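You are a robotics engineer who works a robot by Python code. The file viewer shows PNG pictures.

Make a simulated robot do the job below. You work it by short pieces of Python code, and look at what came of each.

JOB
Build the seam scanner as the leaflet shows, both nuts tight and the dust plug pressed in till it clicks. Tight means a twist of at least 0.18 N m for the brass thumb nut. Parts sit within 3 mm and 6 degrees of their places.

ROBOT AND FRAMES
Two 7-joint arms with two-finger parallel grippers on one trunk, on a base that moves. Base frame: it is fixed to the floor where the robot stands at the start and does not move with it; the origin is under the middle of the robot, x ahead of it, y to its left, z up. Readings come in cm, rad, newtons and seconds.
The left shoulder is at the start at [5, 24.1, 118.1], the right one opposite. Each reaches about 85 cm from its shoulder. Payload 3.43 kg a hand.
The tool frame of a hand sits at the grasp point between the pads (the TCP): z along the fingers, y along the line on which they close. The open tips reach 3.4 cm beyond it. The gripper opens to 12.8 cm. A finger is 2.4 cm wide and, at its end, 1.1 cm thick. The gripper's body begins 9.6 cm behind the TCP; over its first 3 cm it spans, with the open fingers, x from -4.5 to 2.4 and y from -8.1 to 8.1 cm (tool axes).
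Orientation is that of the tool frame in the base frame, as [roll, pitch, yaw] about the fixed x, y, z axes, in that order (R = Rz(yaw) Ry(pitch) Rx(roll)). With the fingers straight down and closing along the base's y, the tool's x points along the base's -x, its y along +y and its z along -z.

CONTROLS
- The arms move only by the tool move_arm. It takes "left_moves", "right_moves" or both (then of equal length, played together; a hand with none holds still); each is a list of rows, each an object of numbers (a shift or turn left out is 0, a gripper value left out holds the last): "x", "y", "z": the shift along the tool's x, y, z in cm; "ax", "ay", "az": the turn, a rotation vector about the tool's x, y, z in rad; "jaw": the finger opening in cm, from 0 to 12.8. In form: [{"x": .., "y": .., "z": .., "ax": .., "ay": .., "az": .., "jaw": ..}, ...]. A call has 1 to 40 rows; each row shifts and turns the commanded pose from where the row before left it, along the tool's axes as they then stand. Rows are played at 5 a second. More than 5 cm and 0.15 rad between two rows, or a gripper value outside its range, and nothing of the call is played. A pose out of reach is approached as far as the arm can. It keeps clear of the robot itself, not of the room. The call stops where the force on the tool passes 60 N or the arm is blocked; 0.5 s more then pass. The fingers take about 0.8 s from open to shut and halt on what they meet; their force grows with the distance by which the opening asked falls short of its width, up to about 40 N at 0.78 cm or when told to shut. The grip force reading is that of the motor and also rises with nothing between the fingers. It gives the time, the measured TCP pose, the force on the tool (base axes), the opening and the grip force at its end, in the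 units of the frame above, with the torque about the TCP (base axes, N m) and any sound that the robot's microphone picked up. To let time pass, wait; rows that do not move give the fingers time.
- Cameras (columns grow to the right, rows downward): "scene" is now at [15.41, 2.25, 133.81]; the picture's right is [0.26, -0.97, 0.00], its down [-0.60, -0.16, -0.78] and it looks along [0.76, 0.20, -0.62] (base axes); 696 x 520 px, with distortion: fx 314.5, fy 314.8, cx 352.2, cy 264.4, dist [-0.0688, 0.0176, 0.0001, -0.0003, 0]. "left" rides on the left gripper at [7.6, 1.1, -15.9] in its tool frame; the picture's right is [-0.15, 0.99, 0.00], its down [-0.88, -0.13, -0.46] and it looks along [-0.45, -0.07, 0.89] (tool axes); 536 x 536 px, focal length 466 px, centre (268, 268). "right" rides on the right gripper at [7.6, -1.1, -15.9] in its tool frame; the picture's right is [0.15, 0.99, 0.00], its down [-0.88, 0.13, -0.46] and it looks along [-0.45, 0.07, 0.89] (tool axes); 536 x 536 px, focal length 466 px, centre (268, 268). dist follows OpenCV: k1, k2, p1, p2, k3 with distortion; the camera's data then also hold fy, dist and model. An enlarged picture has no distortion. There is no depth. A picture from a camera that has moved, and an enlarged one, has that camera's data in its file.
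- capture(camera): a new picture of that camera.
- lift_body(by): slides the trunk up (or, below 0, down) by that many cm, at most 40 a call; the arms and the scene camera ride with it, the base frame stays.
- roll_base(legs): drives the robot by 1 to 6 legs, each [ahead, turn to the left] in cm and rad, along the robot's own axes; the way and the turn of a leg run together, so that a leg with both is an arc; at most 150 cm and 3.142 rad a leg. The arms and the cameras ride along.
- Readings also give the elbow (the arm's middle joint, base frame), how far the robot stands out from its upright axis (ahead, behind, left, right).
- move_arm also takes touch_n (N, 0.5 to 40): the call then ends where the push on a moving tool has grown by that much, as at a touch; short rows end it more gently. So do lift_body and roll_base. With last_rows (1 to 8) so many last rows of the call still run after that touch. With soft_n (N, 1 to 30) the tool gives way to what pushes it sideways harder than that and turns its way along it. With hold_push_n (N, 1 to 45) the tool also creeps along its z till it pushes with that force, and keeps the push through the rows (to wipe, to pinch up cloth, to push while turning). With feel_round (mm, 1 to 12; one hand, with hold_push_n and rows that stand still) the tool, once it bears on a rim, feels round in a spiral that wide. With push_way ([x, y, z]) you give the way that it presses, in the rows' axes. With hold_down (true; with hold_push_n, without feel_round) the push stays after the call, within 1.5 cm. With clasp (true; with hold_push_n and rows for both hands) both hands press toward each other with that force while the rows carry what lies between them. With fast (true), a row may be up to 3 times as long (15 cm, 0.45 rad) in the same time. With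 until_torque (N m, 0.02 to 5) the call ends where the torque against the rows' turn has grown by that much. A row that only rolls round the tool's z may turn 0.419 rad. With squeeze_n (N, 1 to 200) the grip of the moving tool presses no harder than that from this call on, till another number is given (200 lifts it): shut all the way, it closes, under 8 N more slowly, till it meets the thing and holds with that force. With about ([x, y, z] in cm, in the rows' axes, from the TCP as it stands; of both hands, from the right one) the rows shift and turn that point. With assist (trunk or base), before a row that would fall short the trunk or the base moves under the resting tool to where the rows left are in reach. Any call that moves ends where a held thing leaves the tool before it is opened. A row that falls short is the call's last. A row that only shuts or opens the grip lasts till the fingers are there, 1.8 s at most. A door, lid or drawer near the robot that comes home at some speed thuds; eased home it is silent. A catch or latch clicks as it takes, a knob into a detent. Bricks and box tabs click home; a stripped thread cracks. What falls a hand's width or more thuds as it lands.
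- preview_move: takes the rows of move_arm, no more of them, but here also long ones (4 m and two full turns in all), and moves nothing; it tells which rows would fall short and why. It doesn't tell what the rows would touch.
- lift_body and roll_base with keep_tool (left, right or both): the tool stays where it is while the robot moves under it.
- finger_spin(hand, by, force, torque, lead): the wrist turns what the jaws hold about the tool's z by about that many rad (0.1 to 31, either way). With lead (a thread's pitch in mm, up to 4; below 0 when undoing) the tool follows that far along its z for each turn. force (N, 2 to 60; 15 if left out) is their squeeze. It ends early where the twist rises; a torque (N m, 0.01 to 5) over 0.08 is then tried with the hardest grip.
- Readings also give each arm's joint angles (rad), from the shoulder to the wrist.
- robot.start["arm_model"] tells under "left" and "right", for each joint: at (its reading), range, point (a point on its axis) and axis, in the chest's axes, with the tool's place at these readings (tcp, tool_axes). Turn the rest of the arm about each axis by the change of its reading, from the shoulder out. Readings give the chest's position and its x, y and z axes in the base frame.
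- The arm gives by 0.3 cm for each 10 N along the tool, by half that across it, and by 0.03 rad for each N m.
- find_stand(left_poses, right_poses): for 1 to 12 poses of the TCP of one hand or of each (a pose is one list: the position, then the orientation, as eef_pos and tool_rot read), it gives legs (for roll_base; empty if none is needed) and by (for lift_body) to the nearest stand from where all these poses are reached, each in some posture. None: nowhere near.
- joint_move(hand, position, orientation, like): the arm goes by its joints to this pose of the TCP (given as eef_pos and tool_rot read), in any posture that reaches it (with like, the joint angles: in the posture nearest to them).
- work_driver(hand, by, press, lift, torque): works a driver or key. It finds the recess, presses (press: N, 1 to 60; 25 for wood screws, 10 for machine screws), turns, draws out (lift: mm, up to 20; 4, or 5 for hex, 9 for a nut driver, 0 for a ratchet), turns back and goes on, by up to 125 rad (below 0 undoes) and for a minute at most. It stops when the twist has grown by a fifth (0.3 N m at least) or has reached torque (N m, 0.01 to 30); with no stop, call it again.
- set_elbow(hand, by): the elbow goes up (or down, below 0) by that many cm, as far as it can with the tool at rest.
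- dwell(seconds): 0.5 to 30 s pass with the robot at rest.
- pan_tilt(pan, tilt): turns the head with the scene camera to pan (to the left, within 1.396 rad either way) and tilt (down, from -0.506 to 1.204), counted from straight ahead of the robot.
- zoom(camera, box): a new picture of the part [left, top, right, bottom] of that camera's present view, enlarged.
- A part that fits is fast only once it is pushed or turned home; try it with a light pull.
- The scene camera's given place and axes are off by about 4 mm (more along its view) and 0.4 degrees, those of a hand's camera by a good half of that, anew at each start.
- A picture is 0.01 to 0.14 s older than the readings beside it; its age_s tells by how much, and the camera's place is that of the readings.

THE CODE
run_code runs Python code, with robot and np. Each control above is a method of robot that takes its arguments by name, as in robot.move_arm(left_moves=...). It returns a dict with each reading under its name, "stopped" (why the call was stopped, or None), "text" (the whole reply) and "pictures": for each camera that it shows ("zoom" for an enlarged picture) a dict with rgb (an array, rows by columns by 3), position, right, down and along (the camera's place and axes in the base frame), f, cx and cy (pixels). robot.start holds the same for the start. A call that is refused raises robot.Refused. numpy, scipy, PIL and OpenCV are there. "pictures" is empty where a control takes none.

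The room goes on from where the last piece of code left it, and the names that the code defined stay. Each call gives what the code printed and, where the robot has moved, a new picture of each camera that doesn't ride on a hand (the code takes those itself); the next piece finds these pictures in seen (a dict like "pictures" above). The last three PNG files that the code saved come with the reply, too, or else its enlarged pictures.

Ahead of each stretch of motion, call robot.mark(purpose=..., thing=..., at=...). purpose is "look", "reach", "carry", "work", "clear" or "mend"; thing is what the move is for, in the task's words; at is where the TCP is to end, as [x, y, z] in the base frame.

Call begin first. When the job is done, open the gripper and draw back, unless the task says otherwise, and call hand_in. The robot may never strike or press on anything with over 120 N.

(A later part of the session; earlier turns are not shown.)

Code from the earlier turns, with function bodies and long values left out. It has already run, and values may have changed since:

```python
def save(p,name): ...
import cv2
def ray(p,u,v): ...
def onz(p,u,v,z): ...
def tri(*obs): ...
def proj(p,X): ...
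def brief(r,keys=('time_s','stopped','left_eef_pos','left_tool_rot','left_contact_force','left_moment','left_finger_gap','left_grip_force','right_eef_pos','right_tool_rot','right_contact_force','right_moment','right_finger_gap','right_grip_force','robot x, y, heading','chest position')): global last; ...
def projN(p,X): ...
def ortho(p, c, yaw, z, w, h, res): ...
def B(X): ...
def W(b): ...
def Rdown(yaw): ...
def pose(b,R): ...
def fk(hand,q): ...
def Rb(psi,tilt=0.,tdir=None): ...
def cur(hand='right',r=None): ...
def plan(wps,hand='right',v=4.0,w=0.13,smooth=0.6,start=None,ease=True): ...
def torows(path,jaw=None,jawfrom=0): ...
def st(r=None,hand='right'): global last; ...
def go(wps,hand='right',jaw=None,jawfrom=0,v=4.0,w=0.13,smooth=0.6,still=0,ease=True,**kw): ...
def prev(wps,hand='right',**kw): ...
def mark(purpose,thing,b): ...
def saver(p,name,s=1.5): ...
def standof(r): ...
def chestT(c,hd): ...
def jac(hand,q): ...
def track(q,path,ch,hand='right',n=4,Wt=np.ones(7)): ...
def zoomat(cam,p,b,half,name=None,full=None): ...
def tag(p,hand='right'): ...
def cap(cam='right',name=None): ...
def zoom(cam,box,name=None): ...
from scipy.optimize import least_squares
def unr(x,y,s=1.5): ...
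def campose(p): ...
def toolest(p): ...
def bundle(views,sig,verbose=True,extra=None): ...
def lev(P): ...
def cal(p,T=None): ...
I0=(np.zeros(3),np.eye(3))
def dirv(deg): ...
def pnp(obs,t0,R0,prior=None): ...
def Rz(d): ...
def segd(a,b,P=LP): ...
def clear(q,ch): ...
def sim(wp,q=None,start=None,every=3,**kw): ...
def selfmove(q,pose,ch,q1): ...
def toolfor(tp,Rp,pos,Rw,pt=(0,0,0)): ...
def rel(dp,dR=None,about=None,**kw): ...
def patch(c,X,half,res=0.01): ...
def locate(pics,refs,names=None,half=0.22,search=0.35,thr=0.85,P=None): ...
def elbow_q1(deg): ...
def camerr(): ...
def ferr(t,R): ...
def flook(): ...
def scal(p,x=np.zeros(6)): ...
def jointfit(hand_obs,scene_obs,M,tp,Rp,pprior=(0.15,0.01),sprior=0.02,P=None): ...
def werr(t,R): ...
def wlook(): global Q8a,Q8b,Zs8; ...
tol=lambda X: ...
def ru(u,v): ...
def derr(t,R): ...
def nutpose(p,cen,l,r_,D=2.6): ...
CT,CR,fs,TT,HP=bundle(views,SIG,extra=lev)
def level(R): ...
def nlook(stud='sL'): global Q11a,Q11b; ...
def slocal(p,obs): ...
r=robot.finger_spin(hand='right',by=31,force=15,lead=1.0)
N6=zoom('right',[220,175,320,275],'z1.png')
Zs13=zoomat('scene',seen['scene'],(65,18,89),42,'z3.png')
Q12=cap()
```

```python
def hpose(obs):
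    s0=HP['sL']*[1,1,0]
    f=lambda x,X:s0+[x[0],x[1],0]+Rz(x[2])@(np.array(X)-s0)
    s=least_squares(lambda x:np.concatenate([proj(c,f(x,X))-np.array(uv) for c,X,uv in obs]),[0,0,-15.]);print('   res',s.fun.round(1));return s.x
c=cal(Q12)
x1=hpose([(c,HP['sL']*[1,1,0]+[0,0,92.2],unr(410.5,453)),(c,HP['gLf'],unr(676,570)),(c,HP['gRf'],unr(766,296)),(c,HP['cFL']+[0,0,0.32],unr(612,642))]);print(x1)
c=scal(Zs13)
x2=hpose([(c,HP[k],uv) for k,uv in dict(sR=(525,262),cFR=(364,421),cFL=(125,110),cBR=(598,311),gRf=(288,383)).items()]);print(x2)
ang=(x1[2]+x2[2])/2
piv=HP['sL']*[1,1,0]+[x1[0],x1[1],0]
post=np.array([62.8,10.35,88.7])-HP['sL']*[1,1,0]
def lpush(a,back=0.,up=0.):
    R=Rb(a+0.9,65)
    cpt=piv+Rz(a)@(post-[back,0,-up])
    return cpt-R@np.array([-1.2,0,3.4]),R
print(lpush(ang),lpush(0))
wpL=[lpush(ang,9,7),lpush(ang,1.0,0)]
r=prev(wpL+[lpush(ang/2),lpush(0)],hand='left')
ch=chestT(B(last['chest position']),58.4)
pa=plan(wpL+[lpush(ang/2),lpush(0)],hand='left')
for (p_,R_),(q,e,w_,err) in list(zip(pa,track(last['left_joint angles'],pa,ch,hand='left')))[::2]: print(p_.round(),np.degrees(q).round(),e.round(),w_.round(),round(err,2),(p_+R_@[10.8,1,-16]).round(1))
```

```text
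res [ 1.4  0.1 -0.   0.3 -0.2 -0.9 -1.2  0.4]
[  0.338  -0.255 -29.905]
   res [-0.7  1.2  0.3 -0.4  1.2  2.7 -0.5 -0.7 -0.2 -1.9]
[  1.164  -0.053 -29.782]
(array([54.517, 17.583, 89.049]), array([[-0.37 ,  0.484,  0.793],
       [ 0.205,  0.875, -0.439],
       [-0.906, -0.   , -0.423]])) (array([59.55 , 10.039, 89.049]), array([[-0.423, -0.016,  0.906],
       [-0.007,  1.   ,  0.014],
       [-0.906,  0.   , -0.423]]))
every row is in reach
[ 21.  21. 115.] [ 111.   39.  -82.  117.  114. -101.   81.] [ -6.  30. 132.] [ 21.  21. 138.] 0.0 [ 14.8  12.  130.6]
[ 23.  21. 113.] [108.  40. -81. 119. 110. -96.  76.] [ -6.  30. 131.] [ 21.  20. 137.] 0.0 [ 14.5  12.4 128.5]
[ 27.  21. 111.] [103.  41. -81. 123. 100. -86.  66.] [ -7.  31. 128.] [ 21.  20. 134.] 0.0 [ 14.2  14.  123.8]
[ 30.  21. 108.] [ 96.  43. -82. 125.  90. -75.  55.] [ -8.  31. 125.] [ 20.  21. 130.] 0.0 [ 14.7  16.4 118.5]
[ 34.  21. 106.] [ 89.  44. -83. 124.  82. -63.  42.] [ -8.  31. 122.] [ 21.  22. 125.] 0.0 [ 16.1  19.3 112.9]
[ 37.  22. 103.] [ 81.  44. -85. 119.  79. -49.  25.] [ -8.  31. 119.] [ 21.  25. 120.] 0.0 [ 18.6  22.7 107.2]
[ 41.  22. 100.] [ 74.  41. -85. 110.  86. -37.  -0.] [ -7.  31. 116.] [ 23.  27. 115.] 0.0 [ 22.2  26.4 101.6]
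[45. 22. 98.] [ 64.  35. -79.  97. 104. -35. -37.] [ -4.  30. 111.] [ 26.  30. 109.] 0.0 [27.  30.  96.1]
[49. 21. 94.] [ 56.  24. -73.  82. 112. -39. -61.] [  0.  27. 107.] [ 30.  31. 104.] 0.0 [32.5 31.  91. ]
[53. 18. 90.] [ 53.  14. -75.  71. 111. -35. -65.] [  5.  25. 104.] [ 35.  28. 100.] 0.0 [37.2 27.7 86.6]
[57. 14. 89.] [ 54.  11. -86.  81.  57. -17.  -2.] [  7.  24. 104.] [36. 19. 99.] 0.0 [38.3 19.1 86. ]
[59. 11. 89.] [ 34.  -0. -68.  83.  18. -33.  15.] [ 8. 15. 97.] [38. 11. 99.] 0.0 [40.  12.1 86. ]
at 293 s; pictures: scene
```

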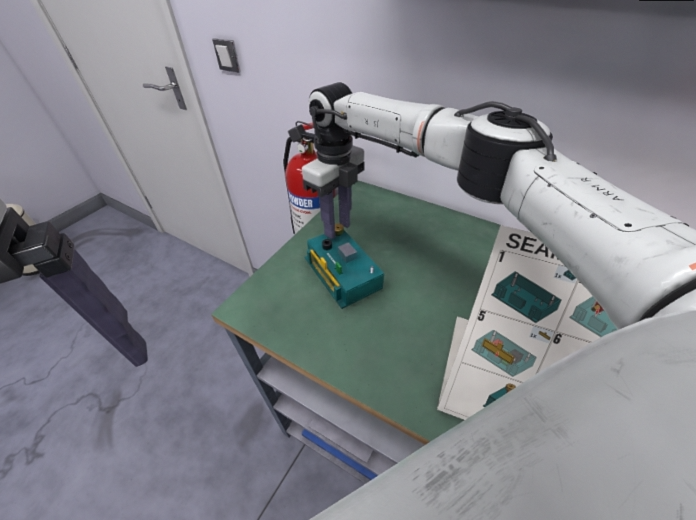

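```python
def lpush(a,back=0.,up=0.):
    R=Rb(a+0.9,50)
    cpt=piv+Rz(a)@(post-[back,0,-up])
    return cpt-R@np.array([-1.2,0,3.4]),R
wpL=[lpush(ang,7,7),lpush(ang,0.7,0)]
r=prev(wpL+[lpush(ang/2),lpush(0)],hand='left')
pa=plan(wpL+[lpush(ang/2),lpush(0)],hand='left')
o=track(last['left_joint angles'],pa,ch,hand='left')
for (p_,R_),(q,e,w_,err) in list(zip(pa,o))[::2]: print(p_.round(),np.degrees(q).round(),e.round(),w_.round(),round(err,2),(p_+R_@[10.8,1,-16]).round(1))
assert 'every row is in reach' in r['text'] and min((p_+R_@[10.8,1,-16])[2] for p_,R_ in pa)>90
mark('mend','housing (turned with the nut)',wpL[-1][0])
go(wpL,hand='left',jaw=0.0,v=3.5,squeeze_n=15)
Zs14=zoomat('scene',seen['scene'],(62,17,89),42,'z3.png');cap('left','z1.png')
```

```text
every row is in reach
[ 21.  21. 115.] [ 111.   39.  -82.  117.  114. -101.   81.] [ -6.  30. 132.] [ 21.  21. 138.] 0.0 [ 14.8  12.  130.6]
[ 23.  21. 113.] [108.  39. -82. 118. 110. -97.  76.] [ -6.  30. 131.] [ 22.  20. 137.] 0.0 [ 14.9  12.5 128.6]
[ 27.  21. 111.] [103.  38. -82. 119. 101. -88.  65.] [ -5.  31. 129.] [ 22.  20. 134.] 0.0 [ 15.4  14.2 124.3]
[ 32.  21. 108.] [ 97.  37. -82. 119.  93. -79.  53.] [ -4.  31. 126.] [ 23.  21. 130.] 0.0 [ 16.6  16.7 119.7]
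[ 36.  21. 105.] [ 91.  36. -84. 117.  86. -69.  39.] [ -4.  32. 123.] [ 25.  22. 126.] 0.0 [ 18.6  19.7 114.7]
[ 40.  21. 103.] [ 85.  34. -84. 112.  83. -59.  22.] [ -3.  32. 120.] [ 26.  24. 122.] 0.0 [ 21.7  23.1 109.7]
[ 44.  21. 100.] [ 78.  31. -84. 103.  86. -50.  -1.] [ -1.  31. 117.] [ 29.  26. 118.] 0.0 [ 25.8  26.7 104.8]
[48. 21. 97.] [ 71.  24. -81.  90.  96. -46. -29.] [  2.  30. 113.] [ 32.  29. 113.] 0.0 [31.  30.2 99.9]
[52. 19. 93.] [ 66.  15. -82.  78.  96. -43. -39.] [  6.  28. 110.] [ 36.  28. 108.] 0.0 [35.8 29.1 94.6]
[56. 15. 90.] [ 66.   9. -89.  78.  80. -33. -16.] [  9.  26. 110.] [ 39.  22. 105.] 0.0 [37.9 23.2 92. ]
[58. 12. 90.] [ 61.   2. -88.  82.  42. -40.  25.] [ 12.  23. 107.] [ 40.  14. 105.] 0.0 [39.3 14.8 92. ]
[60. 10. 90.] [ 57.  -3. -86.  81.  30. -47.  36.] [ 14.  21. 106.] [ 42.  10. 105.] 0.0 [40.6 10.7 92. ]
t=297.1 stop=None left p=[53.92 17.97 89.92] psi=-29.14 z=[ 0.67  -0.371 -0.643] F=[-0.3  0.1 -0.8] M=[ 0.01 -0.01  0.01] gap=7.07 grip=0.0
   q= [ 64.  11. -83.  73.  95. -41. -41.] elbow [  8.2  26.4 109.3] chest [ 14.7 -16.3 122.4] head 58.4
   >> ["left joints allow a turn about the tool's z of: [2.269, -4.189]"]
at 298 s; pictures: scene, z3.png, z1.png
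```

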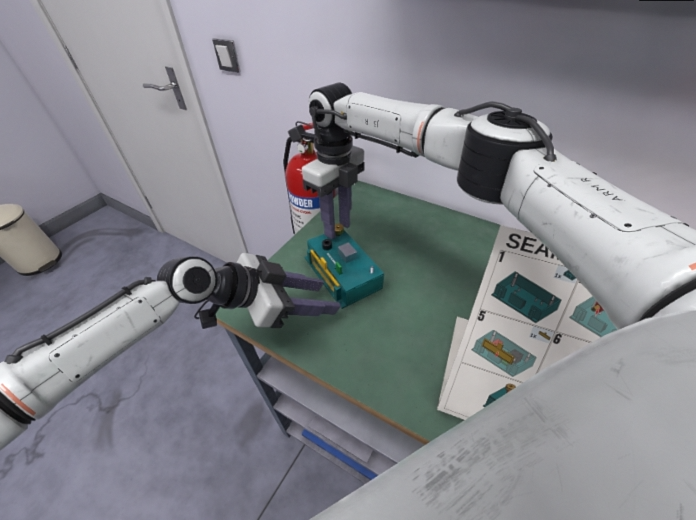

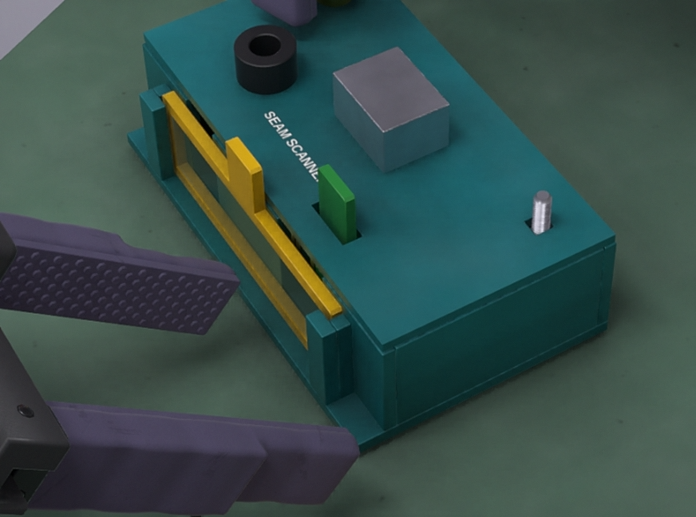

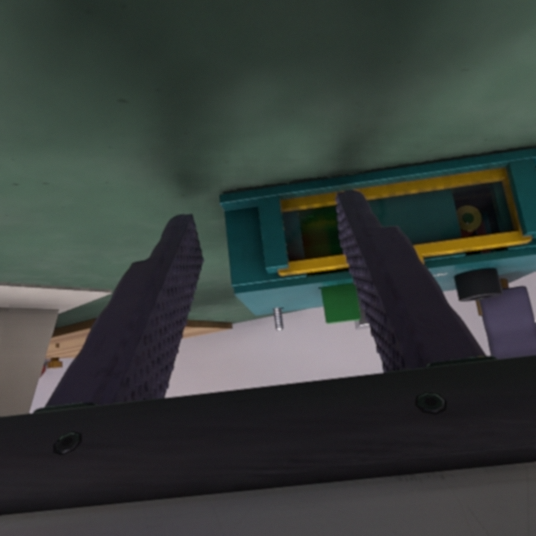

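```python
r=robot.move_arm(left_moves=[{'jaw':0.0},{},{}],right_moves=[{'x':-0.14},{'jaw':0.0},{}],squeeze_n=200);st(r);st(r,'left')
assert r['left_finger_gap']<0.6 and 2.1<r['right_finger_gap']<2.7
pl,Rl_=cur('left');pr,Rr=cur('right')
N=10;fr=(1-np.cos(np.linspace(0,np.pi,N+1)))/2
sh=-np.array([x1[0],x1[1],0])
pathL=[(pl,Rl_),lpush(ang,0.1)];pathR=[(pr,Rr),(pr,Rr)]
for f in fr[1:]:
    a=ang*(1-f);q=lpush(a);pathL.append((q[0]+sh*f,q[1]));pathR.append((pr+sh*f,Rz(-ang*f)@Rr))
mark('mend','housing (turn it back)',pathL[-1][0])
r=robot.move_arm(left_moves=torows(pathL)+[{},{}],right_moves=torows(pathR)+[{},{}],touch_n=12);st(r);st(r,'left')
Zs15=zoomat('scene',seen['scene'],(67,16.5,89.5),40,'z3.png');Q13=cap();saver(Q13,'z1.png')
```

```text
t=301.2 stop=None right p=[71.11 23.29 94.28] psi=-100.07 z=[-0.005 -0.007 -1.   ] F=[ 0.5 -0.1 -0.5] M=[-0.01  0.12 -0.13] gap=2.4 grip=40.1
   q= [ 85.  22. -90.  40. -91.  86.  -4.] elbow [ 62.1  -4.9 119.9] chest [ 14.7 -16.2 122.4] head 58.4
   >> ['left_mean force: [0.01, 0.16, 0.52]', 'right_mean force: [-0.58, -0.24, 0.16]', "left joints allow a turn about the tool's z of: [2.269, -4.189]", "right joints allow a turn about the tool's z of: [2.967, -2.793]"]
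t=301.2 stop=None left p=[54.02 17.89 89.96] psi=-28.85 z=[ 0.672 -0.368 -0.643] F=[-0.7  0.1 -0.1] M=[ 0.02  0.02 -0.01] gap=0.03 grip=31.1
   q= [ 64.  11. -83.  73.  95. -41. -41.] elbow [  8.4  26.4 108.9] chest [ 14.7 -16.2 122.4] head 58.4
   >> ['left_mean force: [0.01, 0.16, 0.52]', 'right_mean force: [-0.58, -0.24, 0.16]', "left joints allow a turn about the tool's z of: [2.269, -4.189]", "right joints allow a turn about the tool's z of: [2.967, -2.793]"]
t=305.8 stop=None right p=[70.66 23.5  94.36] psi=-70.16 z=[ 0.006 -0.006 -1.   ] F=[ 2.8  1.8 -0.2] M=[-0.13  0.02  0.11] gap=2.4 grip=40.3
   q= [ 86.  22. -90.  41. -92.  86. -33.] elbow [ 62.1  -5.2 120.2] chest [ 14.7 -16.2 122.4] head 58.4
   >> ['left_mean force: [-3.86, -1.47, 1.83]', 'right_mean force: [2.21, 2.1, 0.13]', "left joints allow a turn about the tool's z of: [2.443, -1.92]", "right joints allow a turn about the tool's z of: [3.491, -2.269]"]
t=305.8 stop=None left p=[59.44 10.06 89.95] psi=0.44 z=[ 0.764  0.009 -0.645] F=[-3.2 -0.3  1.7] M=[0.02 0.   0.  ] gap=0.03 grip=30.9
   q= [ 58.  -2. -86.  83.  30. -47.  37.] elbow [ 13.5  21.3 106.3] chest [ 14.7 -16.2 122.4] head 58.4
   >> ['left_mean force: [-3.86, -1.47, 1.83]', 'right_mean force: [2.21, 2.1, 0.13]', "left joints allow a turn about the tool's z of: [2.443, -1.92]", "right joints allow a turn about the tool's z of: [3.491, -2.269]"]
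at 306 s; pictures: scene, z3.png, z1.png
```

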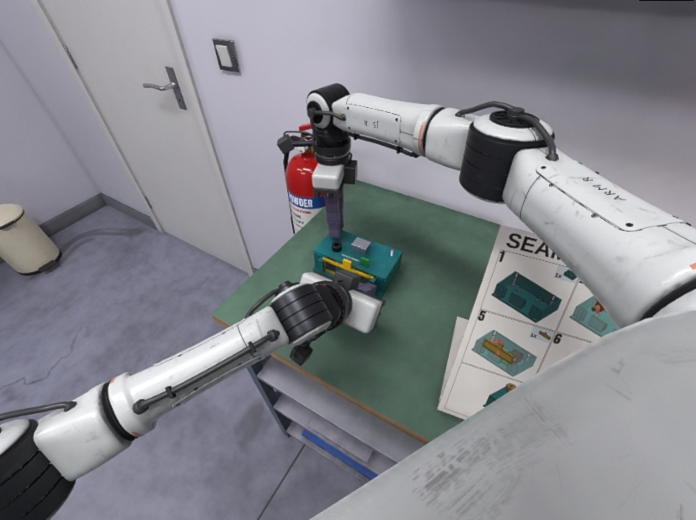

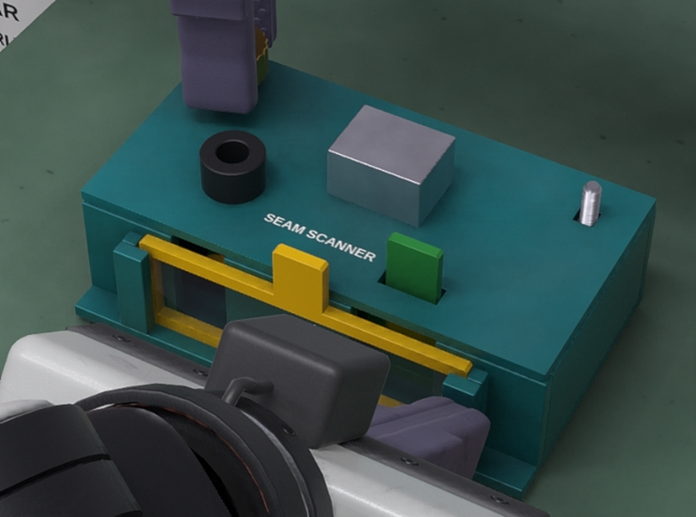

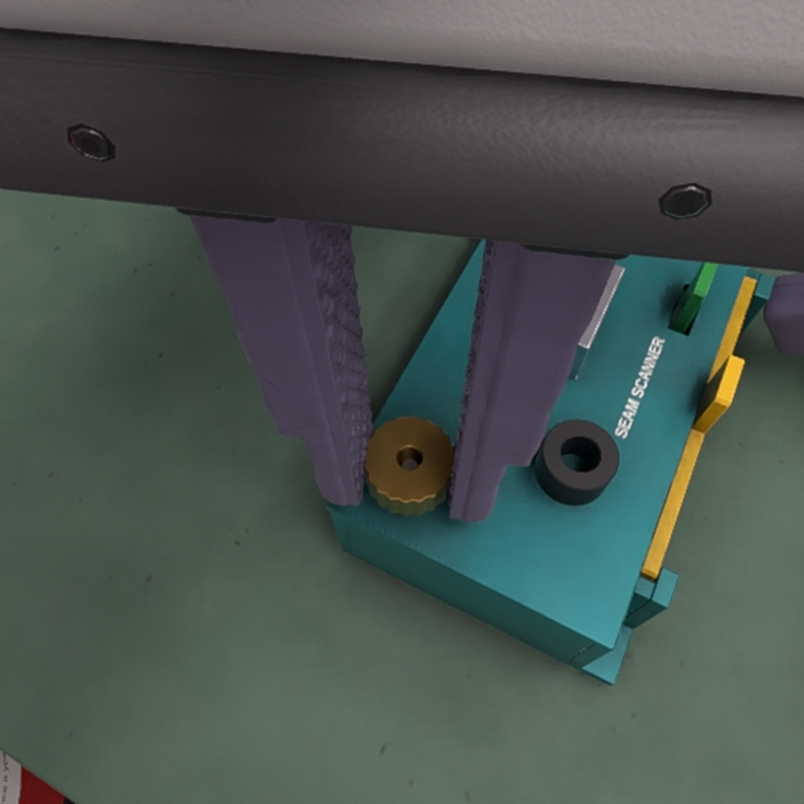

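```python
mark('work','first brass thumb nut',cur()[0])
r=robot.move_arm(right_moves=[{'az':0.025,'z':0.0004} for _ in range(24)],until_torque=0.15);st(r);st(r,'left')
for i in range(2):
    r=robot.dwell(seconds=0.5);print(r['right_moment'],r['left_mean force'],r['right_mean force'])
```

```text
t=306.5 stop=stopped in row 2 (right hand): the torque grew by the amount asked; the commanded pose is now the measured one right p=[70.64 23.52 94.36] psi=-70.39 z=[ 0.004 -0.008 -1.   ] F=[ 1.   1.7 -0.3] M=[-0.04  0.04 -0.15] gap=2.4 grip=40.0
   q= [ 86.  22. -90.  41. -92.  86. -33.] elbow [ 61.8  -5.2 120.3] chest [ 14.8 -16.2 122.4] head 58.4
   >> ["right joints allow a turn about the tool's z of: [3.491, -2.443]", 'stopped in row 2 (right hand): the torque grew by the amount asked; the commanded pose is now the measured one']
t=306.5 stop=stopped in row 2 (right hand): the torque grew by the amount asked; the commanded pose is now the measured one left p=[59.46 10.03 89.96] psi=0.32 z=[ 0.764  0.006 -0.645] F=[-0.4 -0.6  0.4] M=[ 0.03 -0.01  0.  ] gap=0.03 grip=30.6
   q= [ 58.  -2. -86.  83.  30. -47.  37.] elbow [ 13.5  21.3 106.3] chest [ 14.8 -16.2 122.4] head 58.4
   >> ["right joints allow a turn about the tool's z of: [3.491, -2.443]", 'stopped in row 2 (right hand): the torque grew by the amount asked; the commanded pose is now the measured one']
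[-0.07, 0.03, -0.14] [-0.25, 0.1, -0.45] [-0.24, 0.61, 0.13]
[-0.13, 0.07, -0.09] [-0.18, 0.08, 0.06] [-0.37, 0.11, 0.01]
at 308 s; pictures: scene
```

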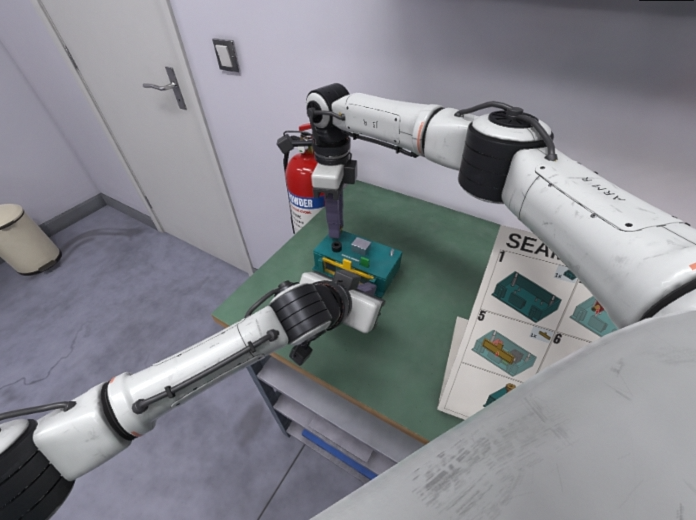

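```python
def tighten(target=0.26,step=0.012,n=8):
    for i in range(n):
        r=robot.move_arm(right_moves=[{'az':step},{},{}]);globals()['last']=r
        print(i,'psi',round(np.degrees(r['right_tool_rot'][2]),2),'M',r['right_moment'],'FL',B(r['left_mean force']).round(1),'FR',B(r['right_mean force']).round(1),[l for l in r['text'].split('\n') if 'sound' in l or 'crack' in l],r['stopped'])
        if r['right_moment'][2]>=target: break
tighten()
```

```text
0 psi 130.69 M [-0.05, 0.18, 0.2] FL [-0.1  0.1 -0.3] FR [ 0.3  0.4 -0.1] [] None
1 psi 130.06 M [-0.08, -0.1, 0.16] FL [-0.7  0.4  0.2] FR [ 1.   0.5 -0.1] [] None
2 psi 129.37 M [-0.12, 0.05, 0.12] FL [-0.7  0.2 -0.3] FR [0.7 0.3 0.1] [] None
3 psi 128.8 M [-0.09, 0.13, 0.21] FL [-0.6 -0.1  0.2] FR [ 0.5 -0.   0.1] [] None
4 psi 128.06 M [-0.09, 0.09, 0.3] FL [-1.3  0.2 -0.5] FR [ 0.9  0.5 -0.1] [] None
at 311 s; pictures: scene
```

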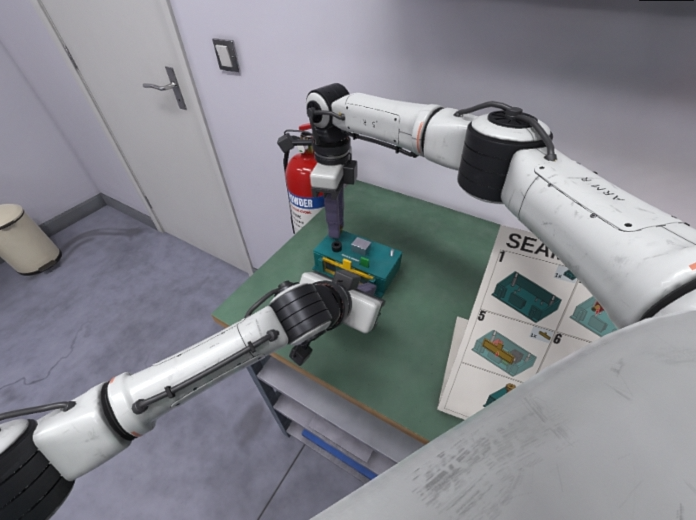

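```python
def avg(n=6):
    Ms=[];FL=[];FR=[]
    for i in range(n):
        r=robot.dwell(seconds=0.5);globals()['last']=r;Ms.append(r['right_moment'][2]);FL.append(B(r['left_mean force']));FR.append(B(r['right_mean force']))
    print('Mz',Ms,round(np.mean(Ms),3),'FL',np.mean(FL,0).round(2),'FR',np.mean(FR,0).round(2));return np.mean(Ms)
avg()
N7=zoom('right',[220,175,320,275],'z1.png');Q14=cap()
```

```text
Mz [0.22, 0.19, 0.12, 0.06, -0.01, 0.06] 0.107 FL [-0.98  0.19  0.05] FR [0.59 0.42 0.29]
at 314 s; pictures: scene, z1.png
```

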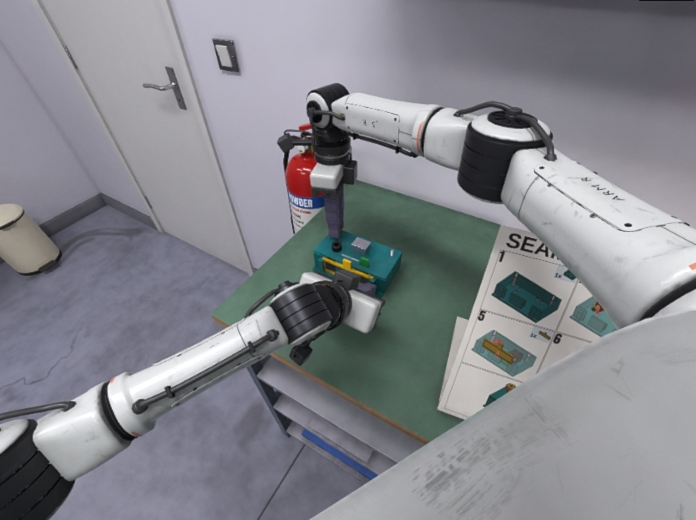

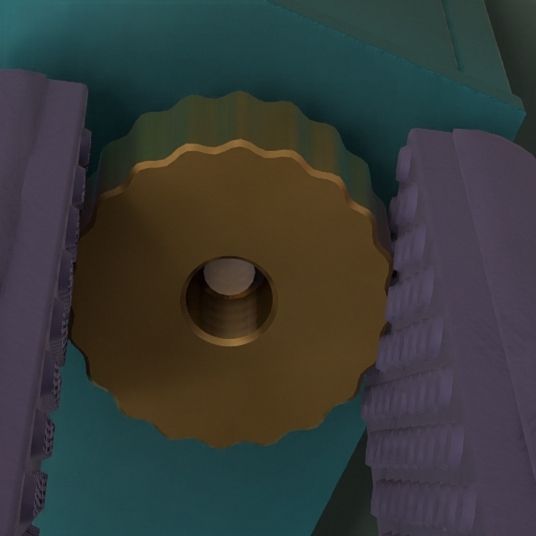

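```python
def tighten(arm,target=0.27,step=0.08,n=8,base=np.zeros(3),**kw):
    prevT=None
    for i in range(n):
        r=robot.move_arm(right_moves=[{'az':step/2},{'az':step/2},{},{},{},{}],**kw);globals()['last']=r
        FL,FR=B(r['left_mean force'])-base,B(r['right_mean force'])
        T=np.cross(arm,-FL)[2];T2=np.cross(arm,FR)[2]
        print(i,'psi',round(np.degrees(r['right_tool_rot'][2]),2),'M',r['right_moment'],'FL',FL.round(1),'FR',FR.round(1),'T',round(T,3),round(T2,3),[l for l in r['text'].split('\n') if l.split(':')[0] not in robot.start and 'mean force' not in l and 'allow' not in l],r['right_grip_force'])
        if (T+T2)/2>=target or r['right_moment'][2]>0.45: break
tighten(np.array([-0.0805,-0.1315,0]),squeeze_n=30)
N8=zoom('right',[220,175,320,275],'z1.png')
```

```text
0 psi 123.59 M [-0.06, 0.17, 0.21] FL [-1.2  0.5  0. ] FR [0.9 0.6 0.1] T 0.198 0.072 [] 39.7
1 psi 118.6 M [-0.04, -0.03, 0.02] FL [-0.9  0.4  0. ] FR [1.1 0.3 2.2] T 0.149 0.115 [] 39.8
2 psi 114.31 M [-0.01, -0.1, 0.12] FL [-1.3  0.3  0.2] FR [1.  0.6 0.6] T 0.2 0.086 [] 40.3
3 psi 109.61 M [0.05, 0.06, 0.13] FL [-1.6  0.   0.4] FR [2.9 1.5 0.1] T 0.209 0.258 [] 40.3
4 psi 105.02 M [0.0, 0.08, 0.18] FL [-1.4 -0.1  0.2] FR [ 1.2  0.4 -0. ] T 0.171 0.125 [] 40.2
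5 psi 100.27 M [-0.06, -0.13, 0.16] FL [-1.5 -0.1  0.1] FR [ 1.1 -1.3  0.2] T 0.196 0.247 [] 39.7
6 psi 95.86 M [0.02, -0.17, 0.16] FL [-1.7  0.2  0.4] FR [ 2.   1.1 -0.1] T 0.24 0.171 [] 40.4
7 psi 91.27 M [0.04, 0.23, 0.17] FL [-1.   0.1  0.3] FR [ 1.2 -0.3  0.1] T 0.139 0.191 [] 40.1
at 324 s; pictures: scene, z1.png
```

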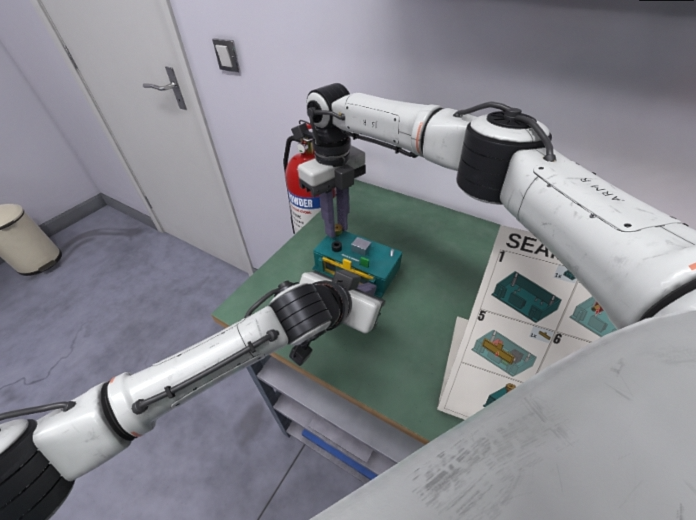

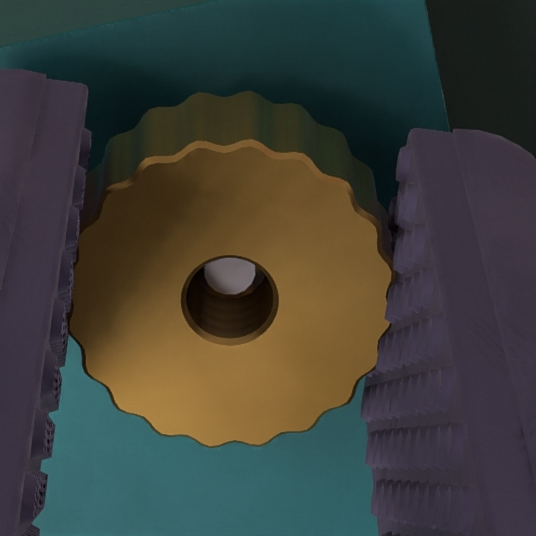

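```python
def phase(p,cen=(229.5,300)):
    a=cal(p,I0);c=onz(a,*cen,2.1);th=np.radians(np.r_[np.arange(-45,45,0.5),np.arange(135,225,0.5)]);rr=np.arange(1.2,1.36,0.004)
    TH,RR=np.meshgrid(th,rr);u,v=projN(a,c+np.stack([RR*np.cos(TH),RR*np.sin(TH),0*TH],-1))
    im=cv2.remap(p['rgb'].astype(np.float32),(u-.5).astype(np.float32),(v-.5).astype(np.float32),cv2.INTER_LINEAR)
    m=((im[...,0]-im[...,2])/(im.sum(2)+1)>0.05).sum(0)[180:].astype(float);t=th[180:]
    m-=np.polyval(np.polyfit(t,m,2),t)
    return np.degrees(np.angle((m*np.exp(20j*t)).sum()))/20
print(phase(N6,(224.5,316)),phase(N7),phase(N8))
for i in range(2):
    tighten(np.array([-0.0805,-0.1315,0]),n=1,step=0.1)
    N9=zoom('right',[220,175,320,275],'z1.png');print('phase',phase(N9))
```

```text
-2.6200609028348762 -3.8762863382460715 -0.702385242180332
0 psi 85.66 M [0.01, 0.08, 0.24] FL [-1.9  0.3  0.6] FR [ 3.4 -0.5  0.1] T 0.271 0.487 [] 40.5
phase -6.3078013396627775
0 psi 79.98 M [-0.06, -0.03, 0.24] FL [-1.9 -0.1  0.3] FR [ 2.6 -0.9  0.1] T 0.245 0.414 [] 40.1
phase 6.4151931804830244
at 327 s; pictures: scene, z1.png
```

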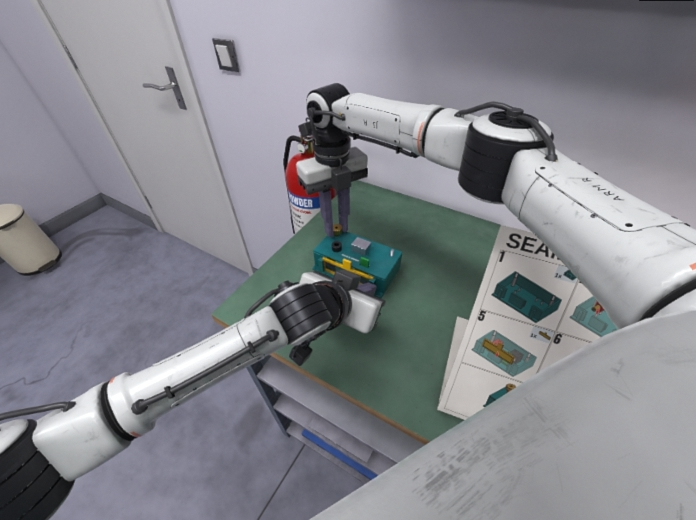

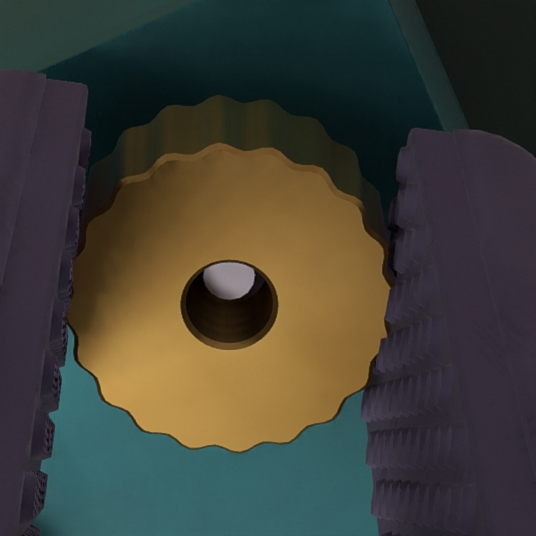

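```python
p,R=cur()
mark('clear','first brass thumb nut',p+[0,0,5])
r=robot.move_arm(right_moves=[{'jaw':4.0}]);st(r)
def lpress(up):
    R=Rb(0.9,50);return np.array([64.8,23.85,90.21+up])-R@np.array([1.2,0,3.4]),R
pl,Rl_=cur('left')
wp=[(p+[0,0,6],R),((79,-1,103),Rb(-110)),((84,-22,102),Rb(-100))]
sim(wp)
rowsR=torows(plan(wp,smooth=0.4))
rowsL=torows(plan([(pl+[-2,0,0.7],Rl_),(pl+[-2.5,8,6],Rl_),lpress(2.5)],hand='left',v=2.6))
print(len(rowsR),len(rowsL));assert len(rowsL)<=len(rowsR)
rowsL=[{} for _ in range(len(rowsR)-len(rowsL))]+rowsL
mark('reach','second brass thumb nut',(89.25,-53.55,90.5))
r=robot.move_arm(left_moves=rowsL,right_moves=rowsR);st(r);st(r,'left')
r=robot.set_elbow(hand='right',by=128-last['right_elbow'][2]);st(r)
RN2=Rb(-100)
wp=[((89.2,-53.5,96),RN2)]
sim(wp+[((89.25,-53.55,90.5),None)]);r=prev(wp+[((89.25,-53.55,90.5),None)])
Zs16=zoomat('scene',seen['scene'],(68,17,90),40,'z3.png')
```

```text
t=328.0 stop=None right p=[70.67 23.53 94.37] psi=-121.79 z=[ 0.005 -0.007 -1.   ] F=[ 0.1 -0.4 -0.6] M=[-0.05 -0.    0.04] gap=4.0 grip=0.0
   q= [ 86.  22. -90.  41. -92.  86.  19.] elbow [ 61.7  -5.  119.9] chest [ 14.7 -16.2 122.4] head 58.4
   >> ['left_mean force: [-1.03, -0.72, 0.08]', 'right_mean force: [1.07, 0.34, -0.74]', "right joints allow a turn about the tool's z of: [2.618, -3.316]"]
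rows 16 clear [3.6 2.2 4.4 8.6] wall 92.4 elbow z 120.1 123.3 err 0.0 qend [ 93.  99. -87.  89. -91.  96. -31.]
16 10
t=331.6 stop=None right p=[ 84.14 -22.1  101.96] psi=-99.90 z=[-0.005 -0.001 -1.   ] F=[-0.2  0.4  0. ] M=[ 0.   -0.02  0.02] gap=4.0 grip=0.0
   q= [ 89.  98. -84.  89. -90.  96. -32.] elbow [ 62.8 -43.2 122.8] chest [ 14.7 -16.2 122.5] head 58.4
   >> ["left joints allow a turn about the tool's z of: [3.316, -2.967]", "right joints allow a turn about the tool's z of: [3.491, -2.443]"]
t=331.6 stop=None left p=[62.9  23.9  95.71] psi=0.84 z=[ 0.764  0.013 -0.646] F=[-0.5 -0.1  0.6] M=[-0.01 -0.01 -0.01] gap=0.03 grip=31.3
   q= [ 70.  -2. -81.  62.  61. -40.   8.] elbow [ 14.8  24.  112.2] chest [ 14.7 -16.2 122.5] head 58.4
   >> ["left joints allow a turn about the tool's z of: [3.316, -2.967]", "right joints allow a turn about the tool's z of: [3.491, -2.443]"]
t=333.4 stop=None right p=[ 83.97 -22.11 101.94] psi=-99.90 z=[-0.005 -0.002 -1.   ] F=[-0.4 -0.2  0.3] M=[-0.03  0.01  0.03] gap=4.0 grip=0.0
   q= [ 44. 102. -48.  89. -81.  87. -32.] elbow [ 62.6 -42.9 126.9] chest [ 14.7 -16.2 122.5] head 58.4
rows 12 clear [7.2 5.7 4.9 9.9] wall 97.6 elbow z 123.4 130.2 err 0.0 qend [  62.  100. -112.   33.  -44.   69.  -98.]
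every row is in reach
at 333 s; pictures: scene, z3.png
```

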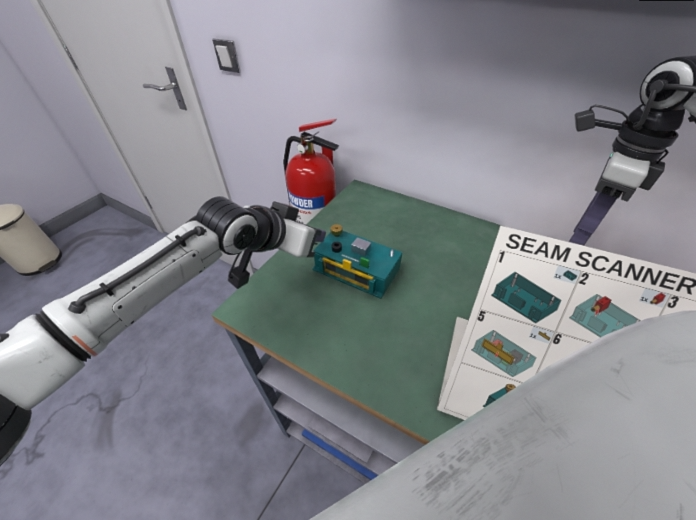

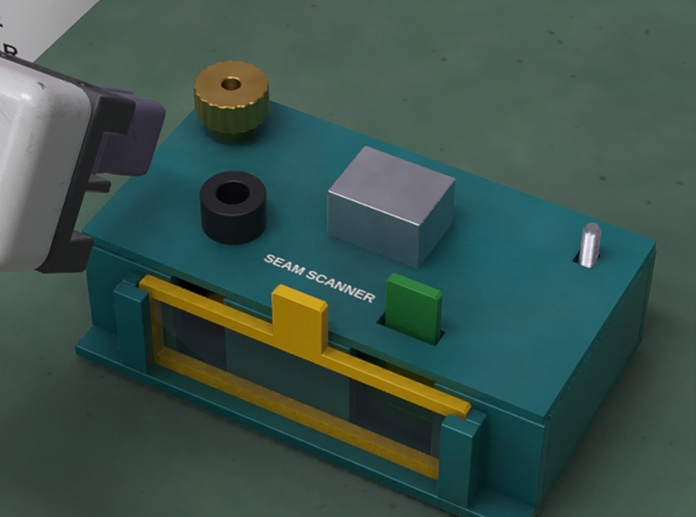

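```python
go(wp)
N10=cap('right','z1.png');N10a=zoomat('right',N10,(89.25,-53.55,88.4),50,'z2.png')
```

```text
t=335.9 stop=None right p=[ 89.11 -53.55  95.87] psi=-99.96 z=[ 0.004  0.001 -1.   ] F=[-0.2  0.2 -0.3] M=[-0.01 -0.01 -0.02] gap=4.0 grip=0.0
   q= [ 54. 106. -92.  40. -54.  75. -93.] elbow [ 61.  -45.6 126.3] chest [ 14.7 -16.2 122.5] head 58.4
   >> ["right joints allow a turn about the tool's z of: [4.712, -1.396]"]
at 336 s; pictures: scene, z1.png, z2.png
```

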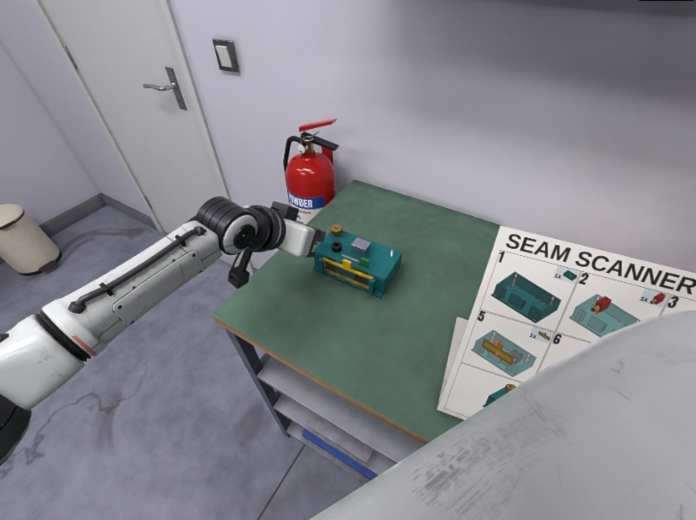

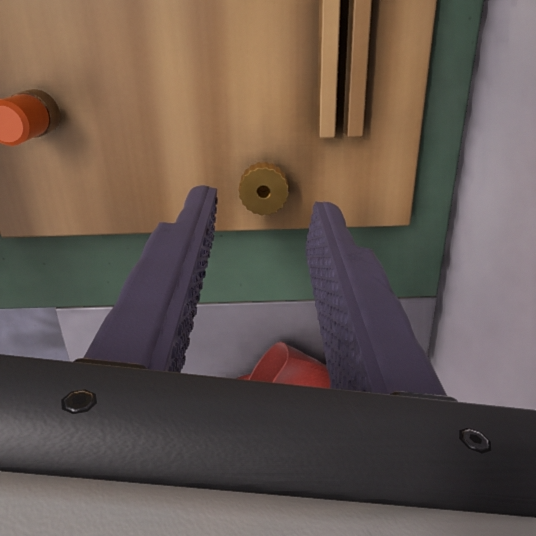

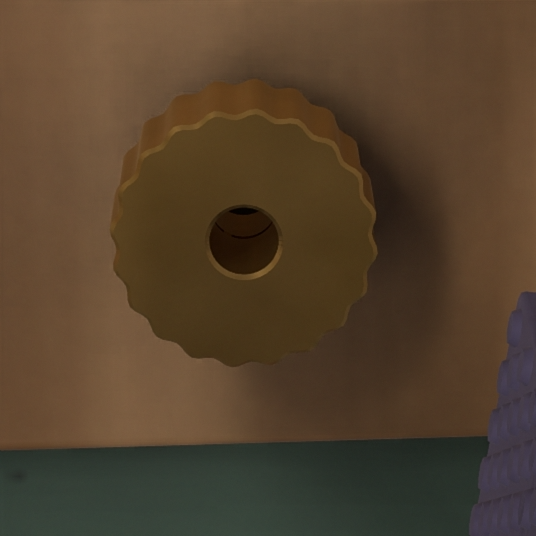

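```python
a=cal(N10a);X=onz(a,244,242.5,88.42);print(X)
t,R=toolest(N10a);p,_=cur();off=p-t
go([(X+[0,0,1.87]+off,RN2)],v=1.5)
N11=zoom('right',[220,175,320,275],'z2.png')
```

```text
[ 89.242 -53.635  88.42 ]
t=337.3 stop=None right p=[ 89.17 -53.51  90.37] psi=-99.96 z=[ 0.006 -0.001 -1.   ] F=[0.6 0.3 0.6] M=[-0.01 -0.01  0.04] gap=4.0 grip=0.0
   q= [  58.  100. -109.   36.  -43.   68.  -97.] elbow [ 62.4 -43.9 123.9] chest [ 14.7 -16.2 122.5] head 58.4
   >> ["right joints allow a turn about the tool's z of: [4.712, -1.222]"]
at 337 s; pictures: scene, z2.png
```

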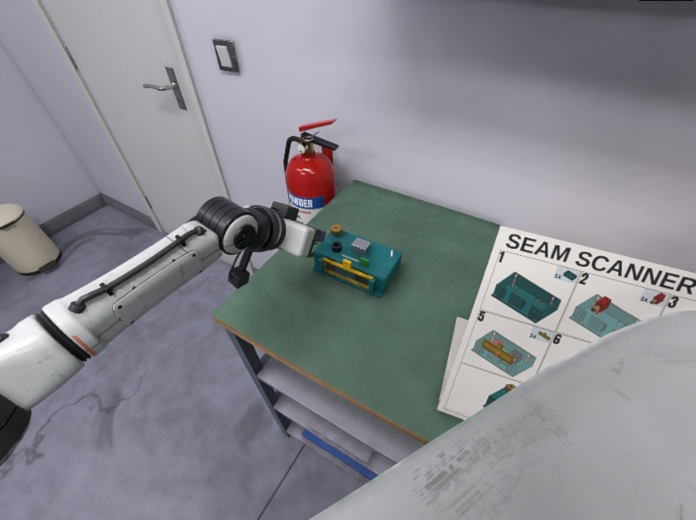

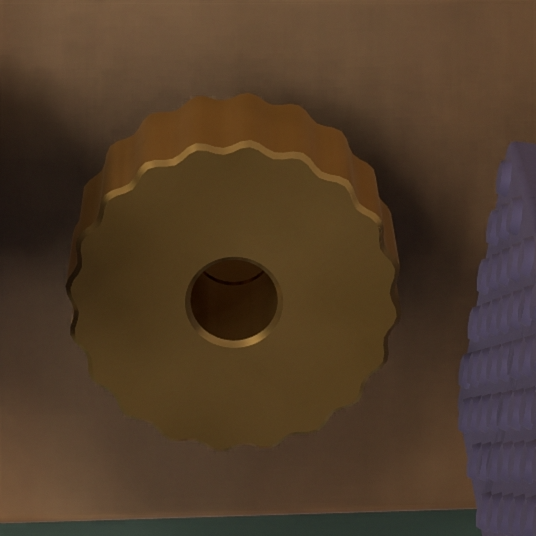

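```python
tn=onz(cal(N11,I0),234.5,302,1.93);print(tn)
assert np.abs(tn[:2]).max()<0.3
r=robot.move_arm(right_moves=[{'x':float(tn[0]+0.07),'y':float(tn[1]-0.01)},{'jaw':0.0},{}],squeeze_n=20);st(r)
assert 2.2<r['right_finger_gap']<2.7
p,R=cur()
mark('carry','second brass thumb nut',HP['sR']+[0,0,2.9])
wp=[(p+[0,0,7],R),((84,-24,102),Rb(-95))]
sim(wp);go(wp)
N12=zoom('right',[220,175,320,275],'z2.png')
r=robot.set_elbow(hand='right',by=119.6-last['right_elbow'][2]);st(r)
S=HP['sR']+[0,0,1.93+2.0+4.2];RN=Rb(-80)
wp=[((78,-2,102),Rb(-85)),(S,RN)]
sim(wp);sim(wp+[(S-[0,0,5.7],None)])
```

```text
[-0.009  0.06   1.93 ]
t=339.0 stop=None right p=[ 89.24 -53.38  90.52] psi=-100.47 z=[ 0.006 -0.    -1.   ] F=[0.5 0.8 0.2] M=[ 0.01 -0.    0.01] gap=2.46 grip=17.8
   q= [  58.  100. -109.   36.  -43.   68.  -96.] elbow [ 62.5 -43.9 123.9] chest [ 14.7 -16.2 122.5] head 58.4
   >> ['left_mean force: [0.37, 0.21, -0.07]', 'right_mean force: [0.31, -0.35, -0.15]', "right joints allow a turn about the tool's z of: [4.712, -1.222]"]
rows 12 clear [7.7 6.2 5.2 9.6] wall 97.6 elbow z 123.9 131.6 err 0.0 qend [ 37. 108. -48.  89. -76.  81. -40.]
t=341.9 stop=None right p=[ 83.9  -24.29 101.84] psi=-94.97 z=[-0.003  0.    -1.   ] F=[-0.7  0.5  0. ] M=[-0.02 -0.05  0.01] gap=2.46 grip=17.9
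   q= [ 41. 106. -50.  89. -78.  83. -40.] elbow [ 61.5 -43.8 128.8] chest [ 14.7 -16.2 122.4] head 58.4
   >> ["right joints allow a turn about the tool's z of: [3.665, -2.269]"]
t=344.3 stop=None right p=[ 83.91 -24.26 101.82] psi=-94.97 z=[-0.005  0.    -1.   ] F=[0.2 0.6 0.2] M=[ 0.   -0.02 -0.04] gap=2.46 grip=18.0
   q= [ 121.  102. -109.   89.  -96.  102.  -39.] elbow [ 62.3 -44.  119.5] chest [ 14.7 -16.2 122.4] head 58.4
rows 12 clear [3.9 2.4 4.1 6.7] wall 92.2 elbow z 119.4 127.7 err 0.0 qend [ 107.   52. -114.   85.  -79.   81.  -12.]
rows 13 clear [3.9 2.4 4.1 6.7] wall 92.2 elbow z 119.4 127.5 err 0.0 qend [ 101.   51. -115.   84.  -81.   74.  -11.]
at 344 s; pictures: scene, z2.png
```

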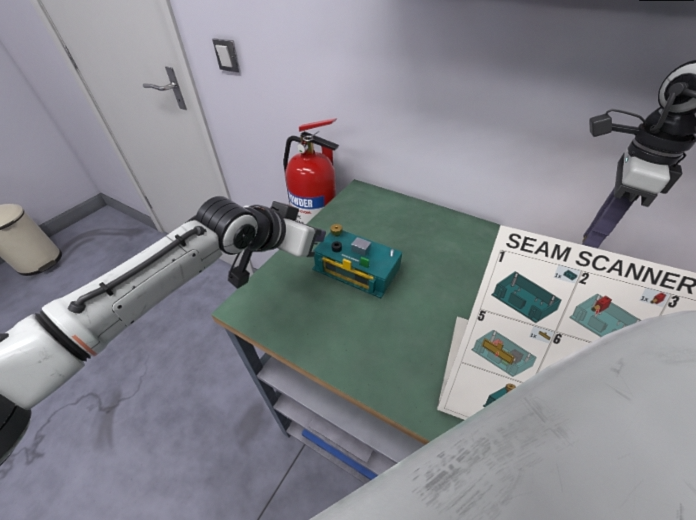

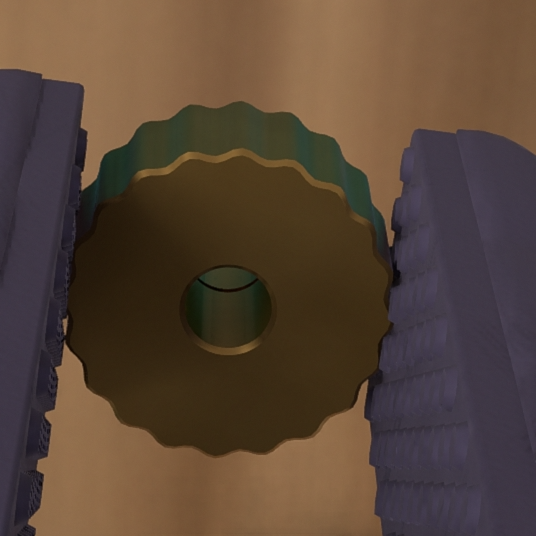

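```python
rowsR=torows(plan(wp));rowsL=torows(plan([lpress(0.25)],hand='left',v=0.6));rowsL=[{} for _ in range(len(rowsR)-len(rowsL))]+rowsL
r=robot.move_arm(left_moves=rowsL,right_moves=rowsR);st(r);st(r,'left')
pl,Rl_=cur('left')
mark('work','housing (hold it down)',lpress(0)[0])
r=robot.move_arm(left_moves=[{},{}],hold_push_n=12,push_way=[float(x) for x in Rl_.T@[0,0,-1.]],hold_down=True);st(r,'left');st(r)
c=cap();Q15a=zoomat('right',c,(69,11,90.5),105);Q15b=zoomat('right',c,(68,16,90.5),105)
saver(Q15a,'z1.png');saver(Q15b,'z2.png');Zs17=zoomat('scene',seen['scene'],(68,16.5,91),42,'z3.png')
```

```text
t=347.2 stop=None right p=[71.06 10.06 99.89] psi=-79.62 z=[-0.002 -0.002 -1.   ] F=[-0.1 -1.4  1. ] M=[ 0.01 -0.03  0.02] gap=2.46 grip=18.0
   q= [ 107.   51. -113.   84.  -78.   81.  -12.] elbow [ 68.4 -20.  127.8] chest [ 14.7 -16.2 122.4] head 58.4
   >> ["left joints allow a turn about the tool's z of: [3.316, -2.967]", "right joints allow a turn about the tool's z of: [3.316, -2.793]"]
t=347.2 stop=None left p=[63.   23.9  93.73] psi=1.35 z=[ 0.768  0.009 -0.641] F=[-0.1 -0.4  0.6] M=[-0.02  0.03  0.01] gap=0.03 grip=31.3
   q= [ 68.  -2. -81.  60.  61. -37.   6.] elbow [ 14.9  23.6 110.8] chest [ 14.7 -16.2 122.4] head 58.4
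   >> ["left joints allow a turn about the tool's z of: [3.316, -2.967]", "right joints allow a turn about the tool's z of: [3.316, -2.793]"]
t=347.9 stop=None left p=[63.01 23.93 93.14] psi=1.12 z=[ 0.773  0.009 -0.635] F=[ 0.7 -0.1  6. ] M=[-0.02 -0.09 -0.02] gap=0.03 grip=31.1
   q= [ 67.  -3. -81.  59.  61. -36.   6.] elbow [ 14.9  23.2 110.9] chest [ 14.6 -16.3 122.5] head 58.4
   >> ['left_mean force: [-0.32, 0.36, 2.59]', 'left_still pressing with: 12', 'right_mean force: [0.31, 0.16, -0.7]', "left joints allow a turn about the tool's z of: [3.316, -2.793]"]
t=347.9 stop=None right p=[70.93  9.98 99.88] psi=-79.62 z=[-0.002 -0.002 -1.   ] F=[-0.1 -0.3  0. ] M=[0.   0.01 0.04] gap=2.46 grip=18.0
   q= [ 107.   51. -113.   84.  -78.   81.  -12.] elbow [ 68.2 -19.5 127.7] chest [ 14.6 -16.3 122.5] head 58.4
   >> ['left_mean force: [-0.32, 0.36, 2.59]', 'left_still pressing with: 12', 'right_mean force: [0.31, 0.16, -0.7]', "left joints allow a turn about the tool's z of: [3.316, -2.793]"]
at 348 s; pictures: scene, z1.png, z2.png, z3.png
```

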